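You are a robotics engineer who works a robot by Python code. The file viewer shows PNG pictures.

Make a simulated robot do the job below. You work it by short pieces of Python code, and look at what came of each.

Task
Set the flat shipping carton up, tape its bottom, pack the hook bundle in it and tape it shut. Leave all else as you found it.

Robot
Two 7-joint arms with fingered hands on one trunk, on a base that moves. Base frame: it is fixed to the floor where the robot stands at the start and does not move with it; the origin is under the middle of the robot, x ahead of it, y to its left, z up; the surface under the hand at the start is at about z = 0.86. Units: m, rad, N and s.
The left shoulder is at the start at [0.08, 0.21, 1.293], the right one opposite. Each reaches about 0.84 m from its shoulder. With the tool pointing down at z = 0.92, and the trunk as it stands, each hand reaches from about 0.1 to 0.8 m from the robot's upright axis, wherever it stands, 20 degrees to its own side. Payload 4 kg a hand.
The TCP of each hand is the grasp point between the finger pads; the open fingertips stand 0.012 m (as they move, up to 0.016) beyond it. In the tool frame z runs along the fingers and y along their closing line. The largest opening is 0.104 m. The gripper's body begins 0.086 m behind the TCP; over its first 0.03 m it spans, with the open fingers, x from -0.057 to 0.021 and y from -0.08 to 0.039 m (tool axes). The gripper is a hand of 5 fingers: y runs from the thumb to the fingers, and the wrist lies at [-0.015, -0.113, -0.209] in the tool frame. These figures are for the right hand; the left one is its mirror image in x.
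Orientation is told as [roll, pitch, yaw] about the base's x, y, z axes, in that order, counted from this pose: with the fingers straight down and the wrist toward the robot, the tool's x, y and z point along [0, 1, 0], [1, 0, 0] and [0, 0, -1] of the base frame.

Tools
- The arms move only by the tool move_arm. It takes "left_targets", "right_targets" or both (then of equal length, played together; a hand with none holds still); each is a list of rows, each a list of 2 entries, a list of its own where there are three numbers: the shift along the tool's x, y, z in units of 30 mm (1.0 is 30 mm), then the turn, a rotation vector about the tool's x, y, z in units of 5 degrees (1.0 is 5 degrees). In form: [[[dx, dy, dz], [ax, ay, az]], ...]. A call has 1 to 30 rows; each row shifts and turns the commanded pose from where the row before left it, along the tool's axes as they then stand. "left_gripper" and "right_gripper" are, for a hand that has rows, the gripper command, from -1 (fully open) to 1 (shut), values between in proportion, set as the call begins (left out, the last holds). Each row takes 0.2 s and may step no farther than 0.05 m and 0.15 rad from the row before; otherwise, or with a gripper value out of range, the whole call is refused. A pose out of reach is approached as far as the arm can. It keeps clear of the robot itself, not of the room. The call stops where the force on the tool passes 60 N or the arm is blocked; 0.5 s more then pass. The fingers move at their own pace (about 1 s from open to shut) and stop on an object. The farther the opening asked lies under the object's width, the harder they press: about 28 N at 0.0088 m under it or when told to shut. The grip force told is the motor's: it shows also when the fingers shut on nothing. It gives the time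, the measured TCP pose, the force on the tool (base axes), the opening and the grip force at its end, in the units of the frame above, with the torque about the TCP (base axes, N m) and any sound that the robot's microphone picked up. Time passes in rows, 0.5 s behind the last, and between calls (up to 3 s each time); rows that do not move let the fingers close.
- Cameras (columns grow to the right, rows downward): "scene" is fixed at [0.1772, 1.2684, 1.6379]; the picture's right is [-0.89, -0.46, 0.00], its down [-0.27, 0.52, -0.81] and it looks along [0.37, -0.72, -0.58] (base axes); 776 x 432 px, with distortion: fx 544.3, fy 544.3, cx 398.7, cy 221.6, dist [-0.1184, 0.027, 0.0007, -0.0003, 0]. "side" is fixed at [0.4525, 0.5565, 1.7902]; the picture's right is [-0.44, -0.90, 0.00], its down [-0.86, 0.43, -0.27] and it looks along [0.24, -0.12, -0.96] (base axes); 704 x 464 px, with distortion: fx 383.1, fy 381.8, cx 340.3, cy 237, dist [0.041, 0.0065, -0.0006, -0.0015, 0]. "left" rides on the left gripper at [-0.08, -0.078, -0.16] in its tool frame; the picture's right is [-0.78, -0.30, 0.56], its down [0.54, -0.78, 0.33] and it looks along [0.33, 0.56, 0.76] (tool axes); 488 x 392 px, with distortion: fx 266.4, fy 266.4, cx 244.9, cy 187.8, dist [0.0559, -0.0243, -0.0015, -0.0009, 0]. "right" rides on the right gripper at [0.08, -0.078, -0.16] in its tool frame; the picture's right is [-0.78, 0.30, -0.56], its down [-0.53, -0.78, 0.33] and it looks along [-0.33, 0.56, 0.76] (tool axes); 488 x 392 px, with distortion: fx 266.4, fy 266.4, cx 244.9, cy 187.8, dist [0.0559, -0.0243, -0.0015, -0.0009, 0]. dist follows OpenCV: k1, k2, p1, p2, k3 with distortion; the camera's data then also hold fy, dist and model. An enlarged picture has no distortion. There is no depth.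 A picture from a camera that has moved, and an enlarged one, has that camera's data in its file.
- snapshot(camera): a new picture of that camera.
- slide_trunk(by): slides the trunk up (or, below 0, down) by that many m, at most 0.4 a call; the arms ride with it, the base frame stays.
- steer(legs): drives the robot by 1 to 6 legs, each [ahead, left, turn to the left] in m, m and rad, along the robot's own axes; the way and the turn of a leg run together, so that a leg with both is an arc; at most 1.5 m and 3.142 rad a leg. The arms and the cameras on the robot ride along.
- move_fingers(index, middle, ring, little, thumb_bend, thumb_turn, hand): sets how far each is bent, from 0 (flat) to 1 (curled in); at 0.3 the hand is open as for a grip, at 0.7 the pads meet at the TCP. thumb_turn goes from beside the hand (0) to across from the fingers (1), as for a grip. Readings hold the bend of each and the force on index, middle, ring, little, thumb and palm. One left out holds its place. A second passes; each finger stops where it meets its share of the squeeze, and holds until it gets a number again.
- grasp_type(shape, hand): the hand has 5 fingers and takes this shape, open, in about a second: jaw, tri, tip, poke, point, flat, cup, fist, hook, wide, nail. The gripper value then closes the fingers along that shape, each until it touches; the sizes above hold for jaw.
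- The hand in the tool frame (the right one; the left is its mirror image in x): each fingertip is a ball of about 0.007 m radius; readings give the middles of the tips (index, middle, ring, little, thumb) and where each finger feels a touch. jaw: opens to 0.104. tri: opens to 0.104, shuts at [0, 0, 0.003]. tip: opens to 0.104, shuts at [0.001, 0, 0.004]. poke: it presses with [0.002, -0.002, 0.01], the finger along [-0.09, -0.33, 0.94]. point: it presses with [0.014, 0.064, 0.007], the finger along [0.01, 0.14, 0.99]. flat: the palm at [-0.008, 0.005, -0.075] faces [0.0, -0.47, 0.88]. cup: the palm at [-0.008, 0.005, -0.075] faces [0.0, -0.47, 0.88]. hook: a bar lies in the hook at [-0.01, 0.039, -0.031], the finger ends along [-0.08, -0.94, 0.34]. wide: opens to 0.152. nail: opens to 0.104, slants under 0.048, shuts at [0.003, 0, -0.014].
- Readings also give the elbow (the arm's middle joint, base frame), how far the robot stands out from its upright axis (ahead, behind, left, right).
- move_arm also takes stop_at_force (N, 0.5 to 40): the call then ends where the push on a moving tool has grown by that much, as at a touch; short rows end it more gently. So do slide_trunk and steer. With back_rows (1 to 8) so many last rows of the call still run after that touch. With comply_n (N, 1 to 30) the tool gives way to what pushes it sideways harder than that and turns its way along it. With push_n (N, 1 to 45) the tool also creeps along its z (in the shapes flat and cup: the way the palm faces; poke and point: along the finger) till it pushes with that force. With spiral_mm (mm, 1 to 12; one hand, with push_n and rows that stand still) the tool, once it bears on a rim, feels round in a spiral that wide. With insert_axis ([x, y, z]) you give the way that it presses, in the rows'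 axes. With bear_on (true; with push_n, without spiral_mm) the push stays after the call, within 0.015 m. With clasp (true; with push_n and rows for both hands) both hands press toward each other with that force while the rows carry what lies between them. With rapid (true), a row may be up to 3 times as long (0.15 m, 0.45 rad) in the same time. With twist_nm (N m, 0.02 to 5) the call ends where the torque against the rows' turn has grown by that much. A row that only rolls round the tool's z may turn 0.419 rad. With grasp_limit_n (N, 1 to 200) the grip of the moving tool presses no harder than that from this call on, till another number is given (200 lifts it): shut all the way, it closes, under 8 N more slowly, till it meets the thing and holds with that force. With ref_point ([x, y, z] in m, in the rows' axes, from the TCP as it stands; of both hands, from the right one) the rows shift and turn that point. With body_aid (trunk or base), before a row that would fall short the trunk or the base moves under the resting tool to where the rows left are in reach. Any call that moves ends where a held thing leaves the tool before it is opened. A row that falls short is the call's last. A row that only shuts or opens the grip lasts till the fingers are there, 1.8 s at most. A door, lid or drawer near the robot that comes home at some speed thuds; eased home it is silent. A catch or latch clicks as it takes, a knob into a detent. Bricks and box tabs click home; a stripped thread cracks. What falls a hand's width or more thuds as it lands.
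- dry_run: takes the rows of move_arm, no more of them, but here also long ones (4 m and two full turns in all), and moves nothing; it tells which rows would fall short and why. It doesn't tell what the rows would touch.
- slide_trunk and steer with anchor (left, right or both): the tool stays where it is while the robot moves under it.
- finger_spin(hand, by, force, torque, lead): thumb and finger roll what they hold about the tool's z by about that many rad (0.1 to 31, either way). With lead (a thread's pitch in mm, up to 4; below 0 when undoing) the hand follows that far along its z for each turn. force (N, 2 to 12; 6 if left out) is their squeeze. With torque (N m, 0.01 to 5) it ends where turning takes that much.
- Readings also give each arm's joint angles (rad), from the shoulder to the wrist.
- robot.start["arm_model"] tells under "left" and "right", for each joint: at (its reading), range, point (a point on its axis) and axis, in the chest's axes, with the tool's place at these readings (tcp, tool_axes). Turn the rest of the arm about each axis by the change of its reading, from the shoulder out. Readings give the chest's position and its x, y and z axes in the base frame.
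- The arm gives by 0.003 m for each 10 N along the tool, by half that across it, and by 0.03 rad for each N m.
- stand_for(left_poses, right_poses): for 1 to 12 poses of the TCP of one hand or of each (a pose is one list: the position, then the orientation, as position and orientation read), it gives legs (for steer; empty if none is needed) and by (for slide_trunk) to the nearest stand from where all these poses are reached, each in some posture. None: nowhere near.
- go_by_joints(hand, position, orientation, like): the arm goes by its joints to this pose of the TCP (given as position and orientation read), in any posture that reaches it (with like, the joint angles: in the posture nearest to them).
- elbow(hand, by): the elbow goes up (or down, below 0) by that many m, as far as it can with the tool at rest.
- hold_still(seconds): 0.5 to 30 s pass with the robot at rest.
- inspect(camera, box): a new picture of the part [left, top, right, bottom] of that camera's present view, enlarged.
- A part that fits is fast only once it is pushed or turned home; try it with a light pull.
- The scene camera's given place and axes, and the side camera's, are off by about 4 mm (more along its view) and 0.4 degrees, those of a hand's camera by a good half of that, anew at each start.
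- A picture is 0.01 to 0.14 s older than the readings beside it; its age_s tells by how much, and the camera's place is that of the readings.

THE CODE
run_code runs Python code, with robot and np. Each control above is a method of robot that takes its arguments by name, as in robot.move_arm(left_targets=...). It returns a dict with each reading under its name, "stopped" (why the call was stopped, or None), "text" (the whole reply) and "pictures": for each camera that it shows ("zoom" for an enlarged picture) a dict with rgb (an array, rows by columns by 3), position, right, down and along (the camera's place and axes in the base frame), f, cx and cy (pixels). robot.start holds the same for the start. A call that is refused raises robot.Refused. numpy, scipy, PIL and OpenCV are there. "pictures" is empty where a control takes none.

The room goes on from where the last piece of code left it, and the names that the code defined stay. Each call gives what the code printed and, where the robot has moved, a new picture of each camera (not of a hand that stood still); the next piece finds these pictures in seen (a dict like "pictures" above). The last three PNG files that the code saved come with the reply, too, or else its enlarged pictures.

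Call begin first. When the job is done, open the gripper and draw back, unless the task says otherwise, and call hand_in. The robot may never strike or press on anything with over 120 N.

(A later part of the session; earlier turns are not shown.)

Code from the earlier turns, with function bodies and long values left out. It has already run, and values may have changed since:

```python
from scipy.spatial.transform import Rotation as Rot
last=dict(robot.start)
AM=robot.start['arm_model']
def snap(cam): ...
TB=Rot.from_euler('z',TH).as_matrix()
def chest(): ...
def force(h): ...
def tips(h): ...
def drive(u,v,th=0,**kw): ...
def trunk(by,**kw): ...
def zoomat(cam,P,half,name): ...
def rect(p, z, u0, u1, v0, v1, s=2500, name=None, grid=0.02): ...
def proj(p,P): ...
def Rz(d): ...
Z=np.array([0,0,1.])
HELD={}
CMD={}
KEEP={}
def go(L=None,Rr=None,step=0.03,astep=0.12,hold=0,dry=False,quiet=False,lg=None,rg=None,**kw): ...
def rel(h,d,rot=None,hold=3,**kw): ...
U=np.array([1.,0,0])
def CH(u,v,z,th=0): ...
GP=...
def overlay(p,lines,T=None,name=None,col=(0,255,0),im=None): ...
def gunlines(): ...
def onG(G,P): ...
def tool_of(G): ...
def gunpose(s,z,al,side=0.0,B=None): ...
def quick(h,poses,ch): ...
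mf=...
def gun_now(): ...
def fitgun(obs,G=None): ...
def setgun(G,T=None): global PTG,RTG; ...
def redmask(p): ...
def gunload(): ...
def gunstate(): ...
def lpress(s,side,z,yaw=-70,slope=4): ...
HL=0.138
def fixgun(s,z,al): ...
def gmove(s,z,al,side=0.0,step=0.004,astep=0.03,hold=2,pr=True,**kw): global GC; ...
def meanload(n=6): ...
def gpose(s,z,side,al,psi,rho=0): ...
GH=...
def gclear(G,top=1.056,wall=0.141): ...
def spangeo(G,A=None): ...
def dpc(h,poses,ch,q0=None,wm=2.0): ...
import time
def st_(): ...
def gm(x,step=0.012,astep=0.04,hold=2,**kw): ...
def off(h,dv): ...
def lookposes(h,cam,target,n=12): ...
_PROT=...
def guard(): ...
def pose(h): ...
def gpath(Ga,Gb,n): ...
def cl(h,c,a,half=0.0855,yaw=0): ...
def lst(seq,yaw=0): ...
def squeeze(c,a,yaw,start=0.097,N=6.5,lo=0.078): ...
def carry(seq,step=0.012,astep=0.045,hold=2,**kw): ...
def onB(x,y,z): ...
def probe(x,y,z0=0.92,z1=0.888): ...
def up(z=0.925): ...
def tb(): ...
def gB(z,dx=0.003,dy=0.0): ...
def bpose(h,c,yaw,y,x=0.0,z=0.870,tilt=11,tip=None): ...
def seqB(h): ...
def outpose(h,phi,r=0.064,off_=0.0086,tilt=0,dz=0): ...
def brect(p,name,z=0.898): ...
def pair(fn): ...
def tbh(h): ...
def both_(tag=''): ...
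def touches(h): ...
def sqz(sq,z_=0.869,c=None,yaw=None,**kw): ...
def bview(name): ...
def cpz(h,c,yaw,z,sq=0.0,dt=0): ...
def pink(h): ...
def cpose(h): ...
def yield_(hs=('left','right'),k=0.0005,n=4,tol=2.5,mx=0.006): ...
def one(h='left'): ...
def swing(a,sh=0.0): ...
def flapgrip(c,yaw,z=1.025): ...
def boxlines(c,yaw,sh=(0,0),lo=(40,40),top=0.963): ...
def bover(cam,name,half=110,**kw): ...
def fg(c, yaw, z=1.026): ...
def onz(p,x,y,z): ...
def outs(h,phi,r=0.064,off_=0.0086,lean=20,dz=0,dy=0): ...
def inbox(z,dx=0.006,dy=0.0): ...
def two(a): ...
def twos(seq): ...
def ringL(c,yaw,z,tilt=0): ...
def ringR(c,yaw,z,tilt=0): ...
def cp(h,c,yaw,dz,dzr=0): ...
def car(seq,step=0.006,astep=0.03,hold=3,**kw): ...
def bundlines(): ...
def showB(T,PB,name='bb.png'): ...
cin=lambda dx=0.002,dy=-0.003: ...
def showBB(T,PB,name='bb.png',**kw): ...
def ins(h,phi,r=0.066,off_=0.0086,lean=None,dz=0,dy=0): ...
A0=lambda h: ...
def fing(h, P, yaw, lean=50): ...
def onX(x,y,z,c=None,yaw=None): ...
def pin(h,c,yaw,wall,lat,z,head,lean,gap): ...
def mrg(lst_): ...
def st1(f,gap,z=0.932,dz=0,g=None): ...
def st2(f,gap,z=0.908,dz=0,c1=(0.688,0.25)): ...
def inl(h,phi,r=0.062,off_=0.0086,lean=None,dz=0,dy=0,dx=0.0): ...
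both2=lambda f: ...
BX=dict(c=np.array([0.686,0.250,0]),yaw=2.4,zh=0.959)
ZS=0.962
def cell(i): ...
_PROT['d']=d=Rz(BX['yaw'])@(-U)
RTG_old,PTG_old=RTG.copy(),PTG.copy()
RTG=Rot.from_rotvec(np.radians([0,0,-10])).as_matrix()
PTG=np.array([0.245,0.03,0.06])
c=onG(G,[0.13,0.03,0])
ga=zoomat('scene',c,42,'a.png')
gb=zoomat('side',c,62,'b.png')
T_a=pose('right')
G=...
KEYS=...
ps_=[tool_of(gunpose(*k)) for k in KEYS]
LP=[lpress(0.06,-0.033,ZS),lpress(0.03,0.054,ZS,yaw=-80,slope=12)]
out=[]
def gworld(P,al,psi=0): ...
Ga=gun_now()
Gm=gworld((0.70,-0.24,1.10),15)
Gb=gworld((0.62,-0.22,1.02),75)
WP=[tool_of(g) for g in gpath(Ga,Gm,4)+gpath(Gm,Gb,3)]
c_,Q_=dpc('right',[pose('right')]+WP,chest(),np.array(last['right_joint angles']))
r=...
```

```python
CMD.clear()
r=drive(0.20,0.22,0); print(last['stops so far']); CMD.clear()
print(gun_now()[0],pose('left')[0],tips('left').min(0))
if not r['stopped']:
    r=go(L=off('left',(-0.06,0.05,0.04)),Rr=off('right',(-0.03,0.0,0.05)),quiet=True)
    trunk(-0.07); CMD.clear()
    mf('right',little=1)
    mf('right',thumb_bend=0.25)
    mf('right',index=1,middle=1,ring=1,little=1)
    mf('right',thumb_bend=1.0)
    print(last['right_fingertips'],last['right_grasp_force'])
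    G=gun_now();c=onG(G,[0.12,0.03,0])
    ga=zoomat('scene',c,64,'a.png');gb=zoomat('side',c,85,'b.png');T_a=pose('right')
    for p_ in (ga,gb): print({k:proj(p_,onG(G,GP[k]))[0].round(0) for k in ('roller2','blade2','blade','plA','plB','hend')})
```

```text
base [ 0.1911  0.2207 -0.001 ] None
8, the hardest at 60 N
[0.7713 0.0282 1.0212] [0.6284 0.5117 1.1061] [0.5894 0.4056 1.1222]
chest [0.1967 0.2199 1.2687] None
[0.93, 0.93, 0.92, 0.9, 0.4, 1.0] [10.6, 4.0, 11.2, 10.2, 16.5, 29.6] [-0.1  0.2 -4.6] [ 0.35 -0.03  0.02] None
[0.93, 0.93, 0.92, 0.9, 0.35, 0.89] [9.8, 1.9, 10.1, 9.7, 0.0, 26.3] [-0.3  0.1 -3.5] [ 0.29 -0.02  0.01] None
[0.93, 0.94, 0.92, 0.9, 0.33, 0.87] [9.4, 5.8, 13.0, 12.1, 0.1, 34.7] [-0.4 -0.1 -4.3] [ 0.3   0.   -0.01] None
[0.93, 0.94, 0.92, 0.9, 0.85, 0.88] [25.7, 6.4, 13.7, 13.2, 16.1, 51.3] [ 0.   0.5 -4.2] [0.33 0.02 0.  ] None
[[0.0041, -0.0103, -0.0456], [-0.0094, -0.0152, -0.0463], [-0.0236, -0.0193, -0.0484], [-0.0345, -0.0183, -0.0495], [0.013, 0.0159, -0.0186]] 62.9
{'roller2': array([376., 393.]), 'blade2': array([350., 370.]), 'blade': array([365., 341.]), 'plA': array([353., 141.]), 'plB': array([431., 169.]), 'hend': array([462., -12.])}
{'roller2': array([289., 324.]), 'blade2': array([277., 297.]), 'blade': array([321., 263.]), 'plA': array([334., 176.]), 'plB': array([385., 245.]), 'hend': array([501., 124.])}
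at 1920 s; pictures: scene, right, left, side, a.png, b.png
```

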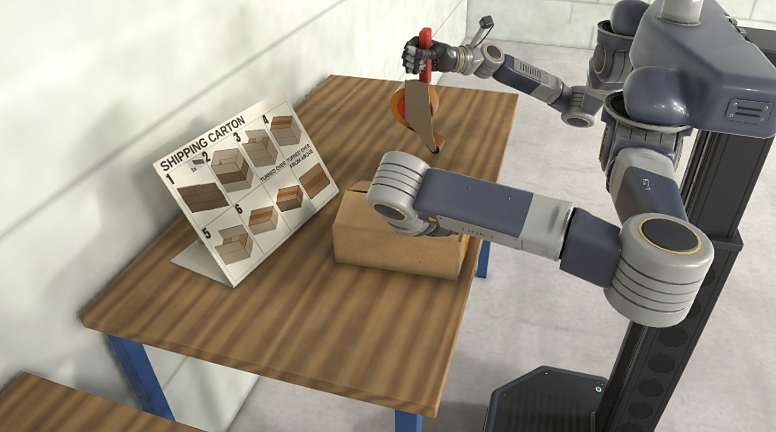

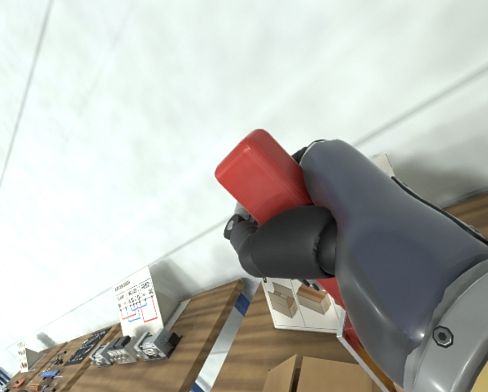

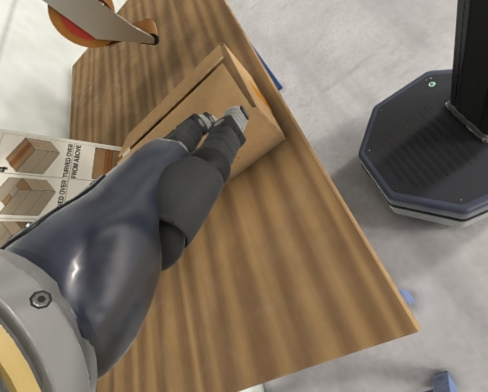

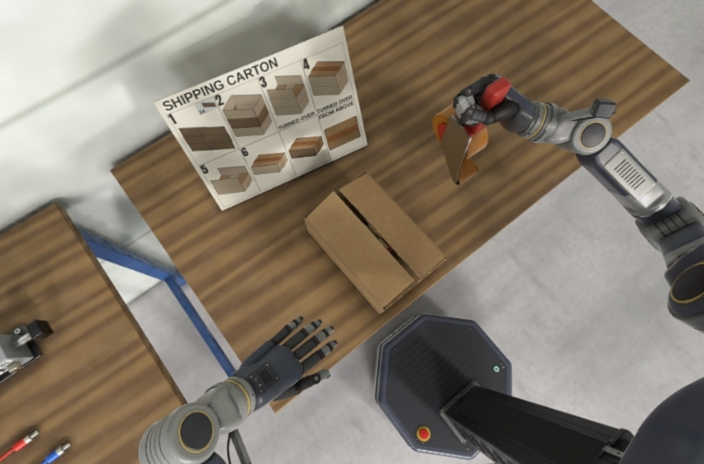

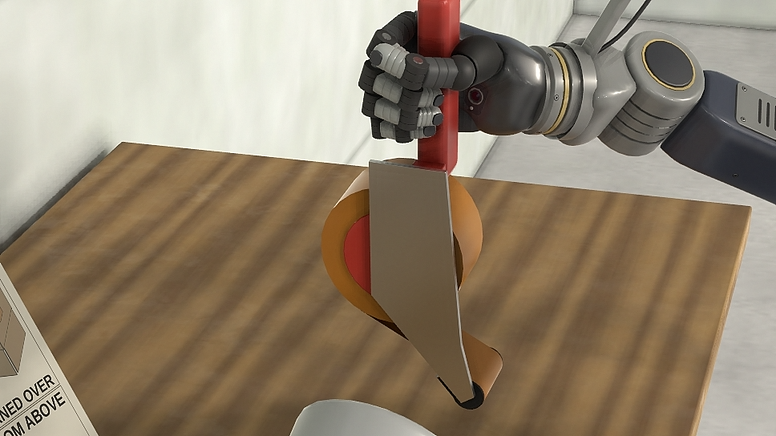

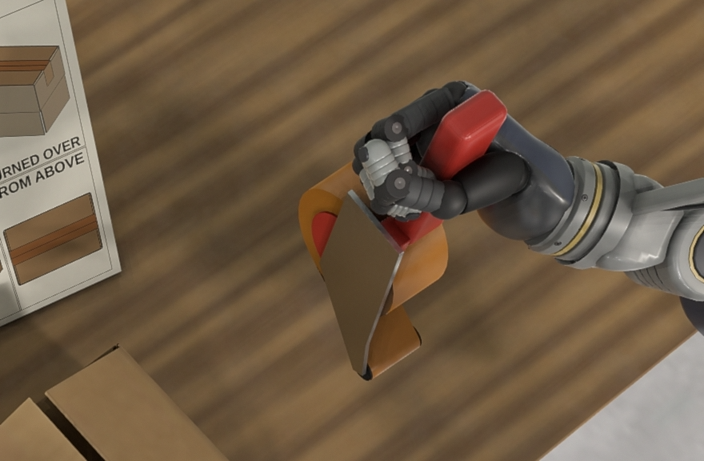

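```python
G=fitgun([(ga,'plA',370,163),(gb,'plA',351,192),(ga,'plB',446,173),(gb,'plB',401,252),(ga,'roller2',470,396),(gb,'roller2',364,370),(ga,np.array([0,0,-0.025]),488,357),(gb,np.array([0,0,-0.025]),411,338)])
setgun(G,T_a);overlay(ga,gunlines(),G,'a.png');overlay(gb,gunlines(),G,'b.png');overlay(snap('right'),gunlines(),G,'c.png')
HELD['right']=[(RTG.T@(np.array(P)-PTG),r) for P,r in(([0,0,0],0.03),([0.106,0.0575,0],0.06),([0.28,0.03,0],0.025))]
print(gunstate(),G[1].round(3))
ps_=[tool_of(gunpose(*k)) for k in KEYS]
c_,Q_=dpc('right',[pose('right')]+ps_,chest(),np.array(last['right_joint angles'])); print(c_,None if Q_ is None else Q_.round(2))
```

```text
rms mm 1.74 shift [-0.0228 -0.011  -0.0059] rot deg [-5.2 17.3 -7.4]
PTG [0.2522 0.0364 0.066 ] rot [ -8.5   3.9 -20.1]
(array([ 0.0265,  1.0005, -0.2441]), np.float64(92.77217519942046)) [[ 0.044  0.996  0.075]
 [ 0.098 -0.079  0.992]
 [ 0.994 -0.036 -0.101]]
21.002075574301795 [[ 0.54  0.43 -0.27  1.85  1.43 -0.97  0.46]
 [-0.13  0.99 -0.32  0.6   2.11 -0.52 -0.31]
 [ 0.03  0.99 -0.64  0.91  2.04 -0.35  0.02]
 [ 0.03  0.59 -0.48  1.39  2.12 -0.4  -0.49]
 [-0.16  0.16 -0.25  1.78  2.09 -0.55 -0.8 ]
 [-0.16 -0.57 -0.38  2.02  2.31 -1.12 -1.73]
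 [-0.31 -0.58 -0.3   1.78  2.34 -1.46 -2.17]
 [-0.35 -0.48 -0.26  1.57  2.39 -1.55 -2.26]]
at 1920 s; pictures: a.png, b.png, c.png
```

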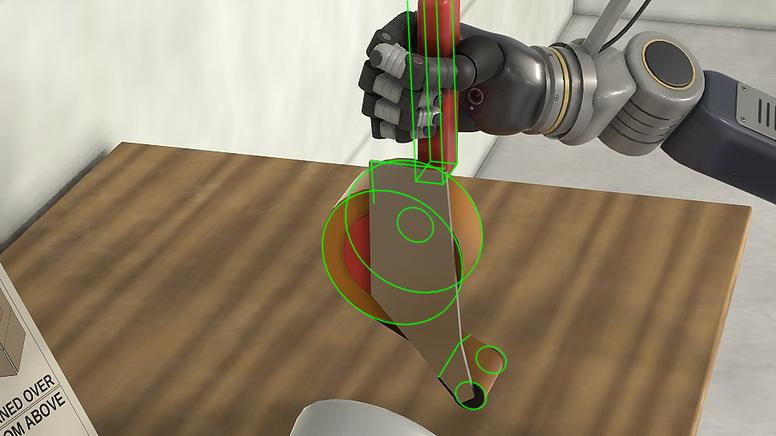

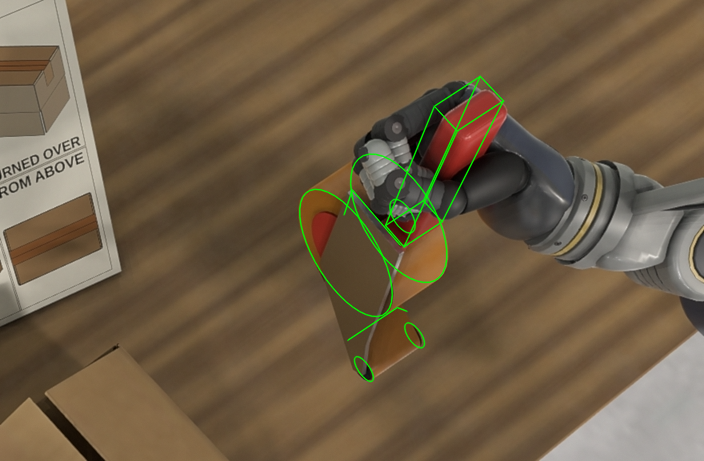

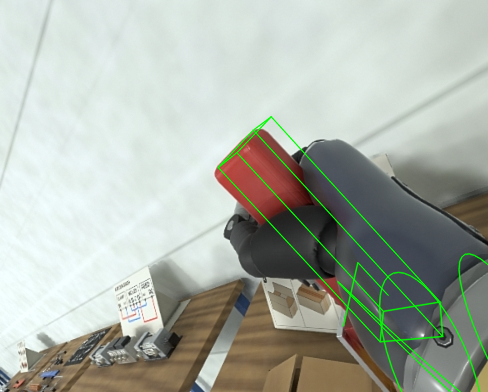

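```python
CMD.clear()
r=go(L=off('left',(-0.05,0.06,0.0)),quiet=True)
up1=[tool_of(gunpose(-0.05,1.08,90,side=-0.2)),tool_of(gunpose(-0.16,1.06,100))]
r=go(Rr=up1,dry=True)
r=go(Rr=up1,step=0.02,astep=0.08,hold=1); print(last['right_joint angles'],(TB.T@last['right_elbow']).round(2))
for k in range(1,len(KEYS)+1):
    print(k,end=' ');go(Rr=[tool_of(gunpose(*x)) for x in KEYS[:k]],dry=True)
for z in (1.22,1.27,1.32):
  for u in (0.14,0.2,0.25):
    for v in (0.15,0.22):
        c_,Q_=dpc('right',ps_,CH(u,v,z),np.array(last['right_joint angles'])); print(u,v,z,round(c_,1),None if Q_ is None else Q_[-1].round(2))
```

```text
['every row is in reach']
R p [0.9237 0.3266 1.3009] o [94.  -9.8 -6.6] F [ 0.3  0.5 -3.1] T [ 0.26 -0.06  0.02] w 0.0233 g 60.0 ff [25.2, 6.0, 13.1, 12.0, 14.7, 48.6]
stops so far 8, the hardest at 60 N
[0.105, 1.271, -0.897, 0.859, 2.129, -0.281, 0.284] [ 0.56 -0.04  1.17]
1 ['every row is in reach']
2 ['every row is in reach']
3 ['every row is in reach']
4 ['every row is in reach']
5 ['every row is in reach']
6 ['every row is in reach']
7 ['every row is in reach']
0.14 0.15 1.22 99 None
0.14 0.22 1.22 99 None
0.2 0.15 1.22 13.8 [ 0.39  0.68 -2.39  1.65  0.7   1.24 -0.25]
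0.2 0.22 1.22 13.3 [-0.28 -0.56 -0.3   1.77  2.33 -1.47 -2.15]
0.25 0.15 1.22 11.2 [ 0.2   0.68 -2.45  1.68  0.84  1.31 -0.49]
0.25 0.22 1.22 16.0 [-0.39 -0.68 -0.33  1.8   2.35 -1.46 -2.31]
0.14 0.15 1.27 99 None
0.14 0.22 1.27 99 None
0.2 0.15 1.27 16.0 [-0.33 -0.33 -0.53  1.46  2.48 -1.36 -2.43]
0.2 0.22 1.27 13.0 [-0.36 -0.49 -0.26  1.57  2.39 -1.55 -2.27]
0.25 0.15 1.27 13.7 [ 0.28  0.56 -2.47  1.49  0.7   1.37 -0.36]
0.25 0.22 1.27 20.4 [-0.27 -0.63 -0.34  1.6   2.31 -1.61 -2.34]
0.14 0.15 1.32 99 None
0.14 0.22 1.32 99 None
0.2 0.15 1.32 18.4 [-0.33 -0.26 -0.55  1.24  2.53 -1.48 -2.53]
0.2 0.22 1.32 13.0 [-0.42 -0.41 -0.24  1.35  2.44 -1.64 -2.39]
0.25 0.15 1.32 17.3 [-0.19 -0.39 -0.66  1.26  2.42 -1.52 -2.58]
0.25 0.22 1.32 12.9 [-0.44 -0.51 -0.31  1.37  2.43 -1.64 -2.51]
at 1926 s; pictures: scene, right, left, side
```

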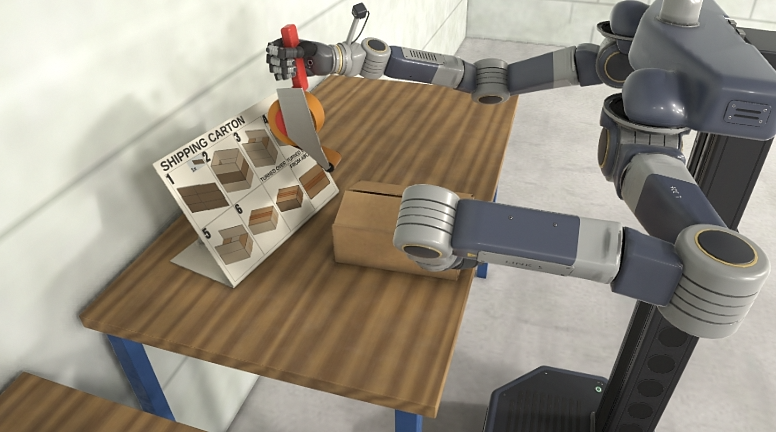

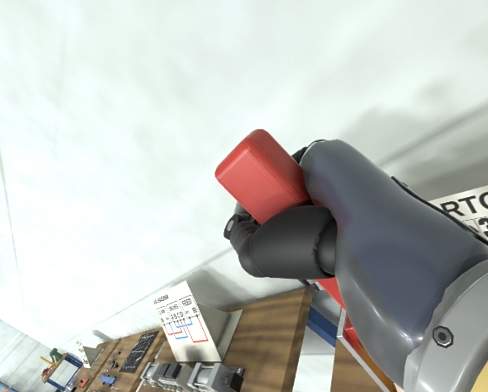

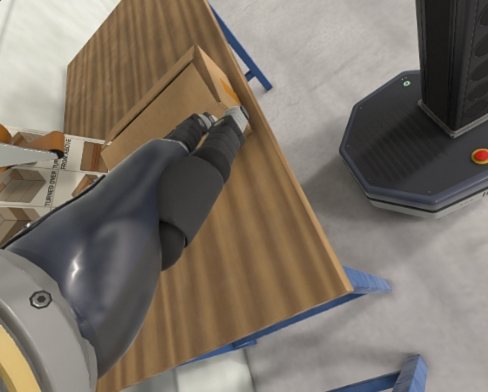

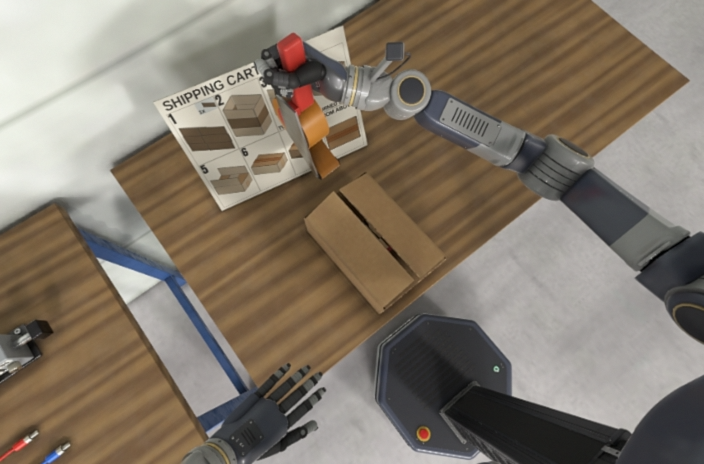

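```python
Az=ZS-0.055
AN=BX['c']+d*0.140+Z*Az
PAr=[(0.166,0.018,35,0),(0.165,0.008,42,-10),(0.169,0.003,50,-20),(0.178,-0.002,56,-30),(0.184,-0.007,58,-40),(0.187,-0.012,58,-50),(0.187,-0.017,56,-60),(0.185,-0.027,52,-70),(0.182,-0.033,48,-80)]
PA=[(s_,Az+z_,0,al,psi) for s_,z_,al,psi in PAr]
for x in PA:
    Gx=gpose(*x); Pw=GH@Gx[1].T+Gx[0]; print(np.round(x,3),np.round(spangeo(Gx),3),'box',round(gclear(Gx,ZS+0.004,0.141),4),'low',Pw[:,2].min().round(3),'umax low',Pw[Pw[:,2]<0.89][:,0].max().round(3) if (Pw[:,2]<0.89).any() else None)
TPA=[tool_of(gpose(*x)) for x in PA]
q0=np.array([-0.36,-0.49,-0.26,1.57,2.39,-1.55,-2.27]);res=[]
t0=time.time()
for u in (0.0,0.08,0.16):
  for v,hd in ((0.35,0),(0.44,-15),(0.54,-20),(0.54,0),(0.62,-30)):
    for z in (1.06,1.15,1.25):
        ch=CH(u,v,z,hd); c,Q=dpc('right',TPA,ch,q0)
        if Q is not None: res.append((round(float(c),2),round(float(quick('left',LP[1:],ch)),1),u,v,hd,z,Q))
res.sort(key=lambda r:r[0]); print(time.time()-t0)
for r in res[:12]: print(r[:6])
print(res[0][6].round(2))
print([l for l in robot.start['text'].split('\n') if 'trunk' in l.lower()]); print(np.array(AM['right']['range']))
```

```text
[ 0.166  0.925  0.    35.     0.   ] [157.394   0.029  -0.      0.029] box 0.0132 low 0.913 umax low None
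[  0.165   0.915   0.     42.    -10.   ] [128.385   0.023   0.004   0.023] box 0.007 low 0.903 umax low None
[  0.169   0.91    0.     50.    -20.   ] [110.325   0.025   0.009   0.027] box 0.0065 low 0.898 umax low None
[  0.178   0.905   0.     56.    -30.   ] [99.178  0.031  0.014  0.036] box 0.0067 low 0.893 umax low None
[  0.184   0.9     0.     58.    -40.   ] [89.867  0.032  0.02   0.043] box 0.006 low 0.888 umax low 0.526
[  0.187   0.895   0.     58.    -50.   ] [78.673  0.03   0.027  0.047] box 0.0063 low 0.883 umax low 0.528
[  0.187   0.89    0.     56.    -60.   ] [63.678  0.026  0.035  0.049] box 0.0067 low 0.878 umax low 0.531
[  0.185   0.88    0.     52.    -70.   ] [44.971  0.029  0.034  0.051] box 0.0068 low 0.868 umax low 0.533
[  0.182   0.874   0.     48.    -80.   ] [33.665  0.032  0.03   0.052] box 0.0073 low 0.862 umax low 0.536
21.579994440078735
(6.12, 0.1, 0.0, 0.62, -30, 1.06)
(6.34, 0.1, 0.08, 0.62, -30, 1.06)
(6.67, 0.1, 0.0, 0.54, -20, 1.06)
(6.82, 0.2, 0.0, 0.35, 0, 1.06)
(7.82, 0.1, 0.0, 0.44, -15, 1.06)
(7.94, 0.1, 0.08, 0.54, -20, 1.06)
(8.28, 0.1, 0.16, 0.62, -30, 1.06)
(8.35, 0.1, 0.08, 0.44, -15, 1.06)
(8.88, 1.0, 0.0, 0.54, 0, 1.06)
(13.62, 0.1, 0.0, 0.44, -15, 1.15)
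(14.02, 0.1, 0.0, 0.54, -20, 1.15)
(15.03, 0.2, 0.0, 0.35, 0, 1.15)
[[ 0.19  0.75 -0.08  1.19  2.51 -1.61 -0.63]
 [ 0.26  0.69 -0.25  1.36  2.45 -1.29 -0.67]
 [ 0.33  0.68 -0.42  1.51  2.38 -0.94 -0.63]
 [ 0.41  0.69 -0.61  1.62  2.32 -0.6  -0.6 ]
 [ 0.37  0.66 -0.64  1.7   2.15 -0.36 -0.57]
 [ 0.31  0.62 -0.68  1.75  2.04 -0.13 -0.62]
 [ 0.35  0.67 -0.9   1.74  1.61  0.2  -0.3 ]
 [ 0.31  0.74 -1.08  1.68  1.6   0.51 -0.43]
 [ 0.21  0.82 -1.17  1.56  1.61  0.77 -0.55]]
['trunk travel left (down, up): [-0.668, 0.172]']
[[-1.8675  1.8675]
 [-1.1519  2.1642]
 [-2.5656  2.5656]
 [ 0.0349  2.5656]
 [-2.8623  2.8623]
 [-2.0071  2.0071]
 [-3.002   3.002 ]]
at 1926 s; pictures: none, as the robot has not moved
```

```python
print(redmask(snap('right')))
for s_,z_,al in [(-0.12,ZS+0.09,80),(0.0,ZS+0.09,60),(HL,ZS+0.09,35),(HL+0.02,ZS+0.07,22),(0.0,ZS+0.09,60),(-0.165,ZS+0.06,100)]:
    r=go(Rr=tool_of(gunpose(s_,z_,al)),step=0.02,astep=0.08,quiet=True,hold=2)
    print(al,r['stopped'],np.round(last['right_joint angles'],2),(TB.T@last['right_elbow']).round(2),gunload()[0].round(1),redmask(snap('right')))
    if r['stopped']: break
G=gun_now();c=onG(G,[0.10,0.03,0])
ga=zoomat('scene',c,60,'a.png');gb=zoomat('side',c,70,'b.png');T_a=pose('right')
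overlay(ga,gunlines(),G,'a.png');overlay(gb,gunlines(),G,'b.png')
for p_ in (ga,gb): print({k:proj(p_,onG(G,GP[k]))[0].round(0) for k in ('roller2','blade2','blade','plA','plB','hend')})
```

```text
[ 218.  135. 4790.]
80 None [ 0.22  0.9  -0.8   1.41  1.98 -0.19 -0.01] [ 0.5  -0.05  1.07] [-0.2 -0.9  0.9] [ 219.  135. 4834.]
60 None [ 0.29  0.26 -0.79  2.01  1.91 -0.36 -0.54] [ 0.33 -0.02  0.97] [-0.1  0.   0.4] [ 220.  133. 4495.]
35 None [ 0.15 -0.73 -0.58  2.24  2.03 -1.23 -1.52] [0.06 0.03 1.06] [-0.7 -0.8 -1.5] [ 220.8  132.  4157. ]
22 None [ 0.09 -0.8  -0.45  2.05  2.08 -1.57 -1.89] [0.05 0.02 1.07] [-0.1 -0.1 -0.4] [ 221.  131. 3974.]
60 None [ 0.28  0.26 -0.79  2.    1.93 -0.36 -0.56] [ 0.33 -0.02  0.97] [0.  0.2 0.2] [ 221.  133. 4396.]
100 None [ 0.04  1.16 -0.72  0.81  2.1  -0.35  0.1 ] [ 0.54 -0.01  1.14] [-0.  -0.5  0.2] [ 220.  135. 4146.]
{'roller2': array([466., 390.]), 'blade2': array([427., 376.]), 'blade': array([455., 336.]), 'plA': array([283., 121.]), 'plB': array([374., 115.]), 'hend': array([310., -99.])}
{'roller2': array([376., 373.]), 'blade2': array([352., 341.]), 'blade': array([410., 297.]), 'plA': array([244., 125.]), 'plB': array([306., 185.]), 'hend': array([281., -36.])}
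at 1944 s; pictures: scene, right, side, a.png, b.png
```

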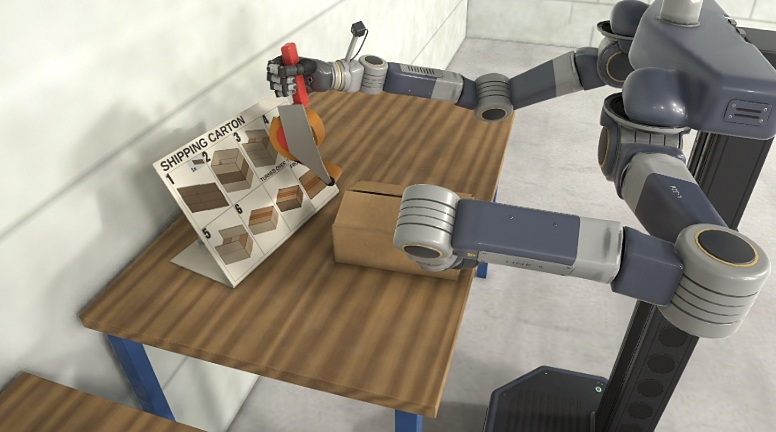

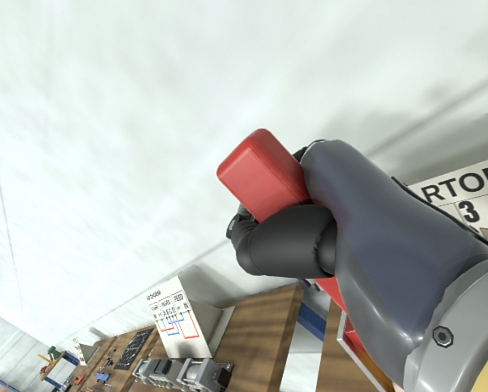

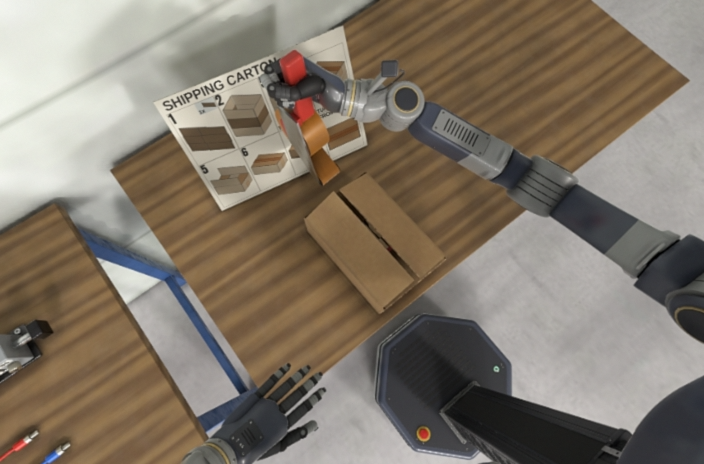

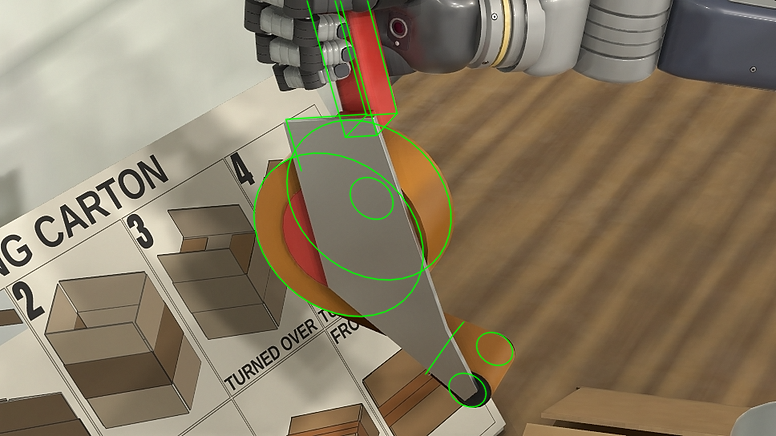

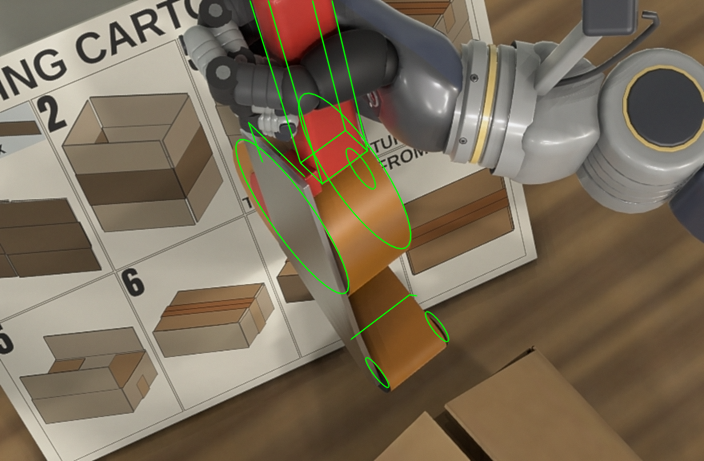

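```python
G=fitgun([(ga,'plA',286,123),(ga,'plB',375,118),(gb,'plB',307,187),(ga,'roller2',472,390),(gb,'roller2',379,376),(ga,np.array([0,0,-0.025]),496,349),(gb,np.array([0,0,-0.025]),436,330)])
setgun(G,T_a)
print(tips('left').min(0),last['left_joint angles'])
WLp=[lpress(0.10,0.16,ZS+0.10,yaw=-70),lpress(0.06,-0.033,ZS+0.075)]
r=go(L=WLp+[lpress(0.06,-0.033,ZS)],dry=True)
if 'every row' in r['text']:
    go(L=WLp,quiet=True,step=0.02);KEEP['left']=True
    for z in(0.038,0.023,0.013,0.008,0.003,0.0,-0.003):
        go(L=lpress(0.06,-0.033,ZS+z),step=0.004,hold=2,quiet=True);print(z,force('left').round(1),last['left_finger forces'],tips('left')[1])
        if force('left')[2]>11: break
    print(last['left_joint angles'],TB.T@last['left_elbow'])
    z2=zoomat('side',BX['c']+Z*ZS,85,'c.png');rect(z2,ZS,0.52,0.88,0.10,0.40,s=2200,name='a.png',grid=0.02)
```

```text
rms mm 0.69 shift [-0.0013  0.0009 -0.0003] rot deg [0.  0.6 1.2]
PTG [0.2529 0.0379 0.0646] rot [ -9.7   3.9 -20.7]
[0.4791 0.5174 1.0915] [1.667, 1.599, -1.515, 1.597, 2.213, -1.639, -1.576]
['every row is in reach']
0.038 [0.  1.  0.4] [0.0, 0.0, 0.1, 0.0, 0.3, 0.2] [0.6249 0.2131 0.998 ]
0.023 [0.8 3.4 4.4] [0.0, 0.0, 2.0, 0.0, 7.5, 0.1] [0.6248 0.214  0.9851]
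0.013 [-0.3  7.   4.8] [0.7, 0.4, 2.8, 0.1, 8.6, 0.0] [0.6264 0.2169 0.98  ]
0.008 [ 0.8 -0.7  6. ] [0.4, 1.0, 1.8, 0.4, 1.7, 0.1] [0.6263 0.2135 0.9711]
0.003 [-0.6  0.3  7. ] [1.2, 1.1, 4.2, 0.2, 1.0, 0.0] [0.6279 0.2139 0.9705]
  !! off left 0.0069 0.024
0.0 [ 0.3  0.8 10.1] [2.4, 4.2, 0.4, 0.7, 2.8, 0.1] [0.6262 0.2127 0.9701]
  !! off left 0.0096 0.034
-0.003 [ 0.4  0.6 14.4] [4.0, 4.9, 2.7, 0.1, 2.3, 0.0] [0.6272 0.2132 0.9706]
[1.391, 0.911, -2.065, 1.826, 1.765, -0.522, -1.143] [0.3015 0.6735 1.0943]
at 1959 s; pictures: scene, left, side, c.png, a.png
```

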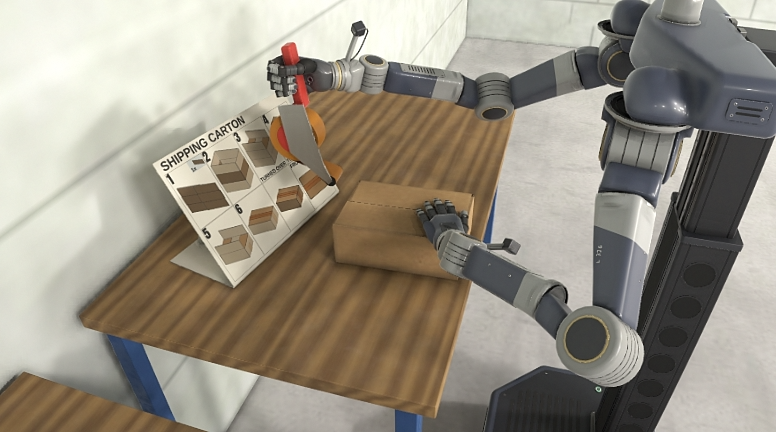

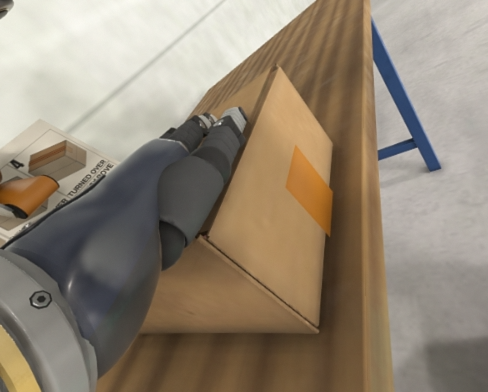

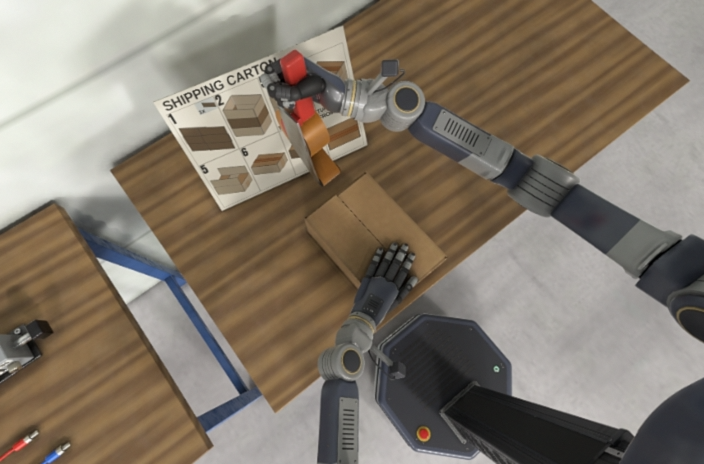

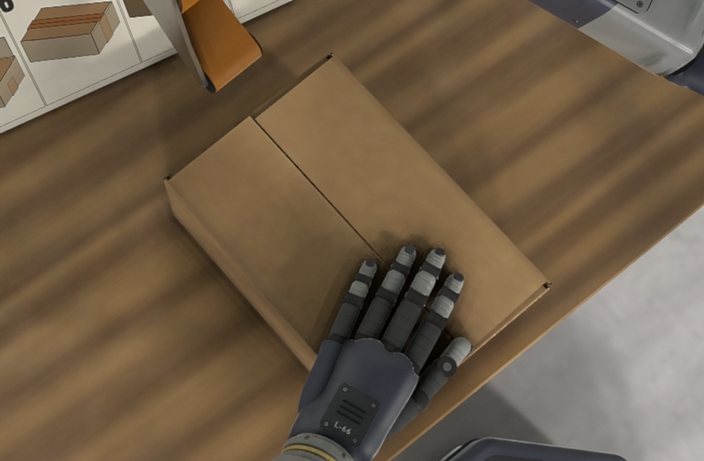

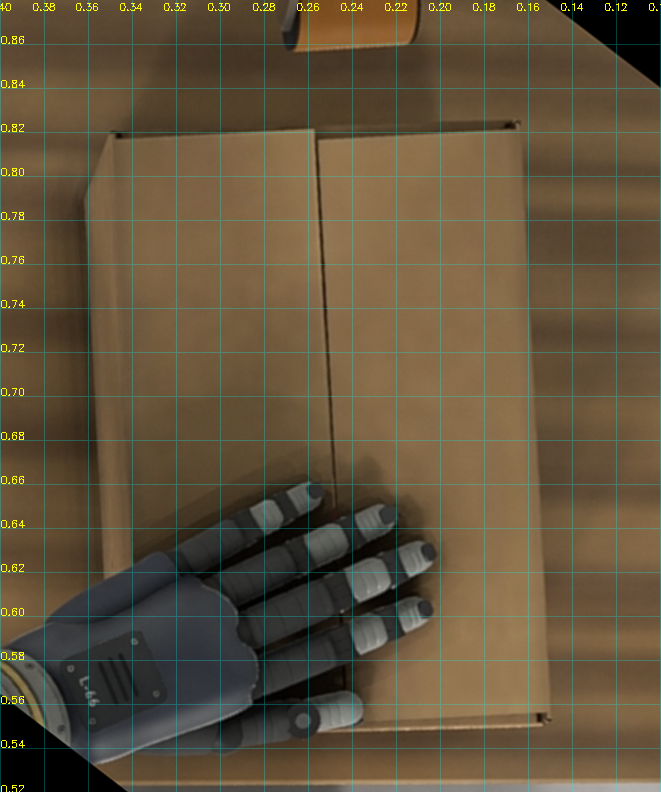

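```python
go(L=lpress(0.06,-0.033,ZS-0.001),hold=1,quiet=True)
BX.update(c=np.array([0.6865,0.2495,0]),yaw=2.7)
_PROT['d']=d=Rz(BX['yaw'])@(-U); _PROT['sd']=sd=np.cross(d,Z)
KEEP['right']=True; CMD['right']=pose('right')
gmove(-0.168,ZS+0.03,102,step=0.012,astep=0.06)
gmove(-0.165,ZS-0.02,102,step=0.008)
gmove(-0.163,ZS-0.051,102,step=0.006)
s=-0.156
for i in range(9):
    f=gmove(s,ZS-0.051,102)
    if f[0]<-4: break
    s+=0.003
print(s,redmask(snap('right')),last['right_joint angles'])
z1=zoomat('scene',[0.87,0.25,0.96],50,'a.png'); z2=zoomat('side',[0.87,0.25,0.96],60,'b.png')
```

```text
!! off left 0.0091 0.037
cmd -0.1680 0.9920 102.0 | at [-0.1692  0.9905  0.0008] 102.1 | F(s,z,side) [-0.1  0.2 -0.7] tx -0.03 | L [-0.5 -0.5 11.6]  
cmd -0.1650 0.9420 102.0 | at [-0.1655  0.9421  0.0001] 102.1 | F(s,z,side) [-0.1 -0.3 -0.2] tx -0.01 | L [ 1.  -1.5 13.3]  
cmd -0.1630 0.9110 102.0 | at [-0.1632  0.9095  0.0003] 102.1 | F(s,z,side) [ 0.1 -0.2 -0.1] tx -0.04 | L [ 0.1 -0.4 13.9]  
cmd -0.1560 0.9110 102.0 | at [-0.155   0.9096 -0.0004] 102.2 | F(s,z,side) [-0.   0.2 -0.8] tx 0.00 | L [ 0.4 -1.5 13.3]  
cmd -0.1530 0.9110 102.0 | at [-0.1521  0.91   -0.0005] 102.1 | F(s,z,side) [-0.2  0.2  0.2] tx -0.01 | L [-0.1  0.5 13.8]  
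cmd -0.1500 0.9110 102.0 | at [-0.1514  0.9084 -0.0002] 101.8 | F(s,z,side) [-0.8 -0.   0.2] tx 0.02 | L [-0.5  0.1 11.9]  
cmd -0.1470 0.9110 102.0 | at [-0.1482  0.9091 -0.0003] 101.6 | F(s,z,side) [-1.5  0.3 -1.1] tx -0.04 | L [-0.1  0.2 12.2]  
cmd -0.1440 0.9110 102.0 | at [-0.1477  0.9091 -0.0004] 101.3 | F(s,z,side) [-2.4  0.1 -0.9] tx -0.05 | L [-0.  -0.1 12.8]  
cmd -0.1410 0.9110 102.0 | at [-0.1451  0.9098 -0.001 ] 101.3 | F(s,z,side) [-2.5  0.3  0.6] tx 0.02 | L [-0.   0.3 14.1]  
cmd -0.1380 0.9110 102.0 | at [-0.1429  0.9088 -0.    ] 101.1 | F(s,z,side) [-2.8  0.8  0.3] tx 0.01 | L [-0.   0.3 12.2]  
cmd -0.1350 0.9110 102.0 | at [-0.1384  0.9096  0.0004] 101.1 | F(s,z,side) [-2.5  0.6 -0.2] tx -0.04 | L [-1.   0.8 12.5]  
cmd -0.1320 0.9110 102.0 | at [-0.1366  0.9089  0.0011] 101.4 | F(s,z,side) [-2.1 -0.5 -0.2] tx -0.04 | L [ 0.2 -0.  12.5]  
-0.12899999999999998 [ 218.  136. 4699.] [-0.037, 0.89, -0.508, 0.824, 2.162, -0.407, -0.25]
at 1976 s; pictures: scene, right, side, a.png, b.png
```

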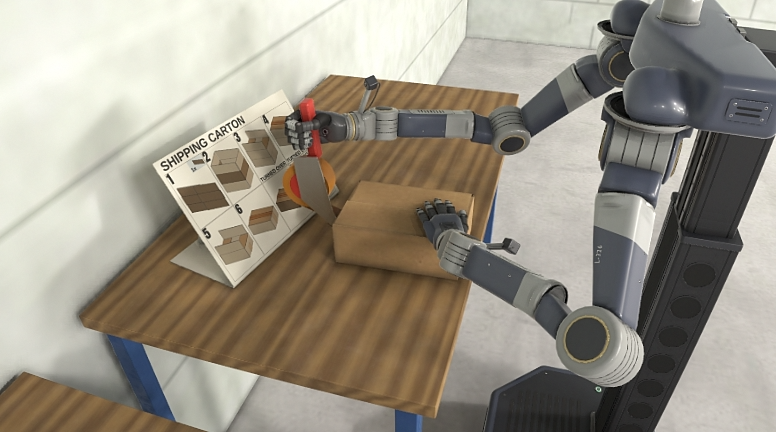

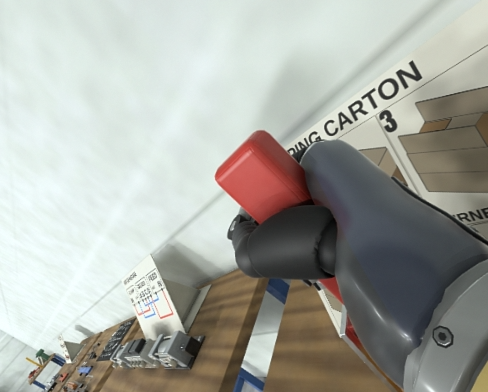

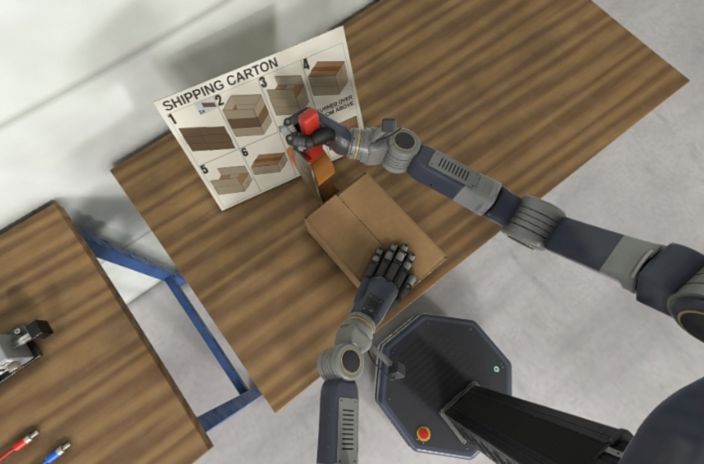

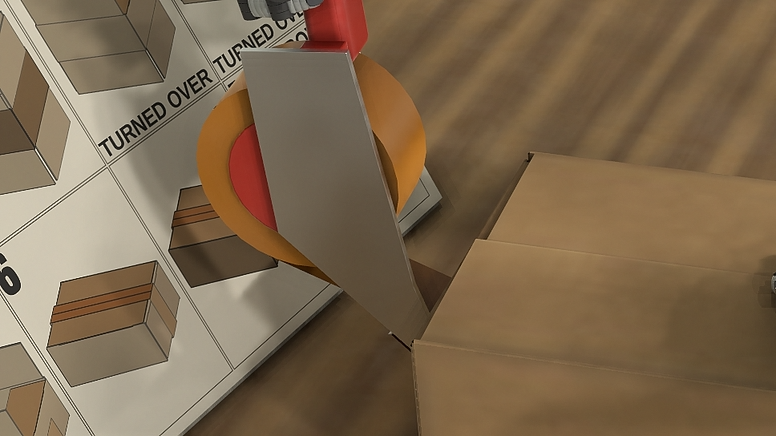

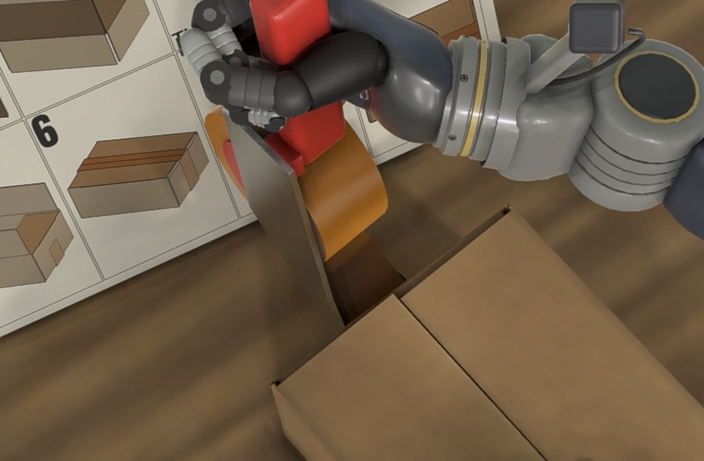

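```python
print(last['right_finger forces'],last['right_bend'],meanload(4))
mf('right',index=1,middle=1,ring=1,little=1,thumb_bend=1)
print(meanload(4))
G=gun_now();c=onG(G,[0.12,0.03,0])
ga=zoomat('scene',c,64,'a.png');gb=zoomat('side',c,75,'b.png');T_a=pose('right')
overlay(ga,gunlines(),G,'a.png');overlay(gb,gunlines(),G,'b.png')
for p_ in (ga,gb): print({k:proj(p_,onG(G,GP[k]))[0].round(0) for k in ('roller2','blade2','blade','plA','plB','hend')})
```

```text
[21.1, 4.7, 10.8, 10.9, 7.9, 36.5] [0.93, 0.94, 0.92, 0.9, 0.9, 0.85] (array([-2.6377,  0.2   ,  0.1365]), np.float64(0.10085288272706762), np.float64(-0.04202993977198562))
[0.93, 0.94, 0.93, 0.91, 0.88, 0.86] [21.5, 8.0, 10.8, 11.5, 24.4, 55.6] [ 2.8  0.2 -3.5] [ 0.25 -0.6   0.1 ] None
(array([-2.5892,  0.125 ,  0.1487]), np.float64(0.04479912198748783), np.float64(-0.03478752901509068))
{'roller2': array([469., 393.]), 'blade2': array([433., 381.]), 'blade': array([456., 340.]), 'plA': array([299., 164.]), 'plB': array([381., 159.]), 'hend': array([320., -26.])}
{'roller2': array([377., 358.]), 'blade2': array([357., 332.]), 'blade': array([405., 294.]), 'plA': array([270., 170.]), 'plB': array([321., 220.]), 'hend': array([302.,  59.])}
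at 1982 s; pictures: scene, left, side, a.png, b.png
```

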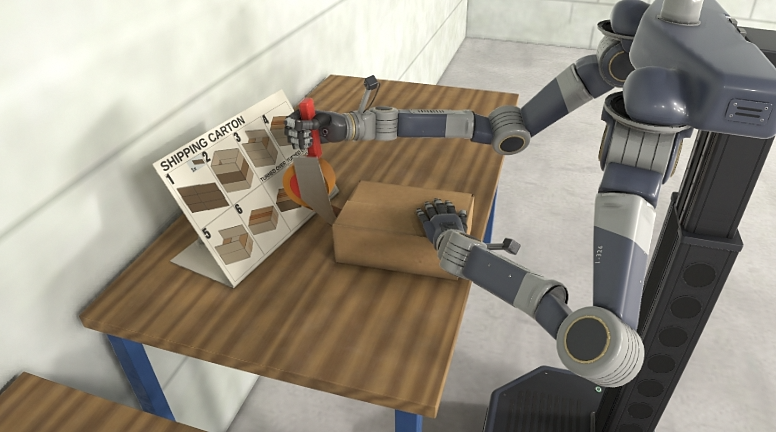

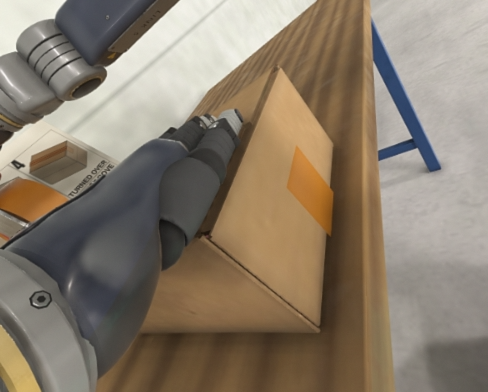

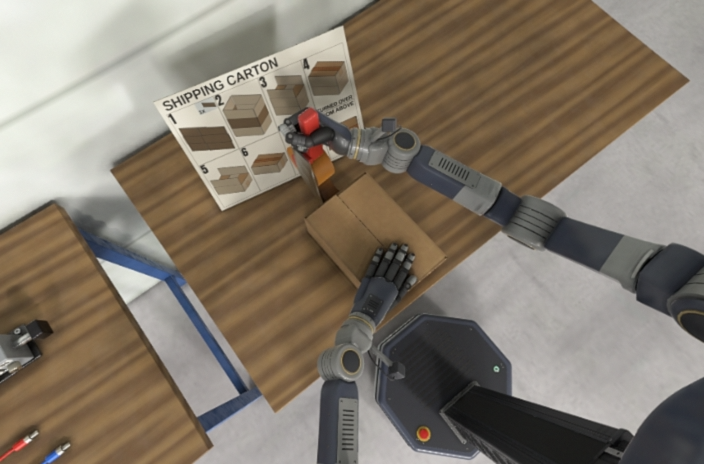

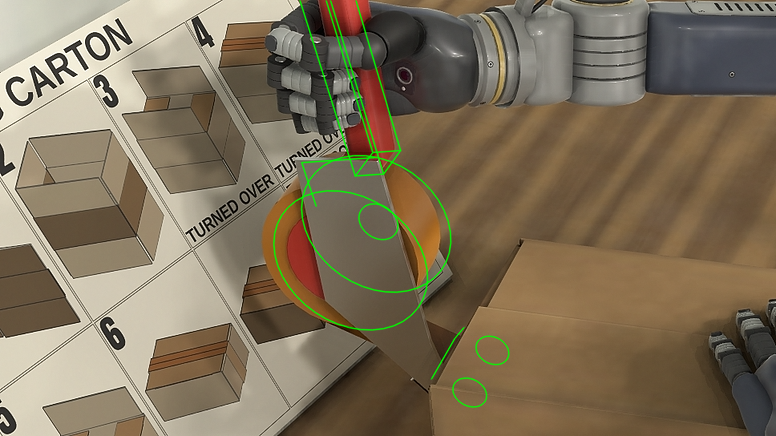

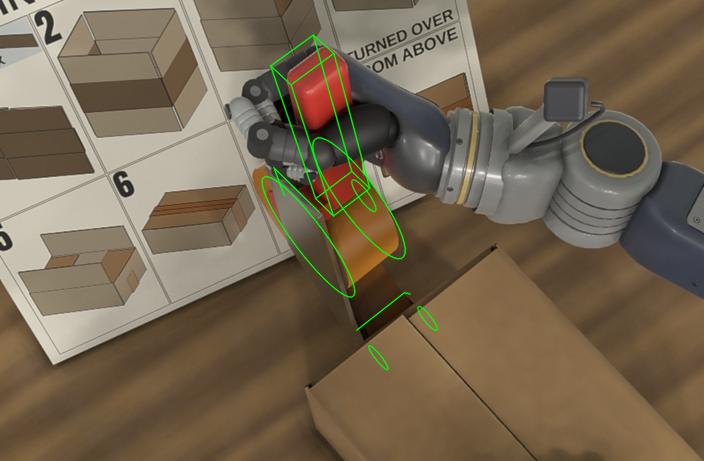

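```python
G=fitgun([(ga,'plA',297,162),(ga,'plB',381,159),(gb,'plB',320,220),(ga,'blade2',412,381),(gb,'plA',269,166)])
setgun(G,T_a); st,a=gunstate(); print(st,a)
fixgun(-0.1500,st[1],a); st,a=gunstate()
CMD['right']=pose('right')
for s in (-0.146,-0.143,-0.140,-0.137,-0.134):
    f=gmove(s,ZS-0.051,100,hold=3)
    if f[0]<-4: break
print(redmask(snap('right')),last['right_finger forces'])
```

```text
rms mm 0.86 shift [ 0.0038  0.     -0.0007] rot deg [ 0.6 -4.8  0.6]
PTG [0.2518 0.0434 0.0651] rot [-10.4   3.2 -15.9]
[-0.1523  0.904   0.0014] 96.58212334263102
PTG [0.2521 0.0457 0.0651] rot [-10.4   3.2 -15.9]
(array([-0.15  ,  0.904 ,  0.0014]), np.float64(96.58212334263102))
cmd -0.1460 0.9110 100.0 | at [-0.1459  0.9131 -0.0009] 99.5 | F(s,z,side) [-3.2  0.1 -0.1] tx -0.09 | L [-0.4  1.9 12.4]  
cmd -0.1430 0.9110 100.0 | at [-0.1439  0.9116 -0.0022] 99.4 | F(s,z,side) [-3.1 -0.1 -0.2] tx -0.04 | L [-0.2 -0.1 11.9]  
cmd -0.1400 0.9110 100.0 | at [-0.1424  0.912  -0.0014] 99.3 | F(s,z,side) [-3.8  0.6  0.6] tx -0.02 | L [-2.6  1.7 13.1]  
cmd -0.1370 0.9110 100.0 | at [-0.14    0.911  -0.0027] 99.1 | F(s,z,side) [-4.   0.5 -0.3] tx -0.05 | L [ 0.6  0.5 12.7]  rip, snap, rip
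[ 218.  136. 4733.] [21.4, 7.8, 10.9, 12.1, 25.7, 52.2]
at 1988 s; pictures: scene, right, left, side
```

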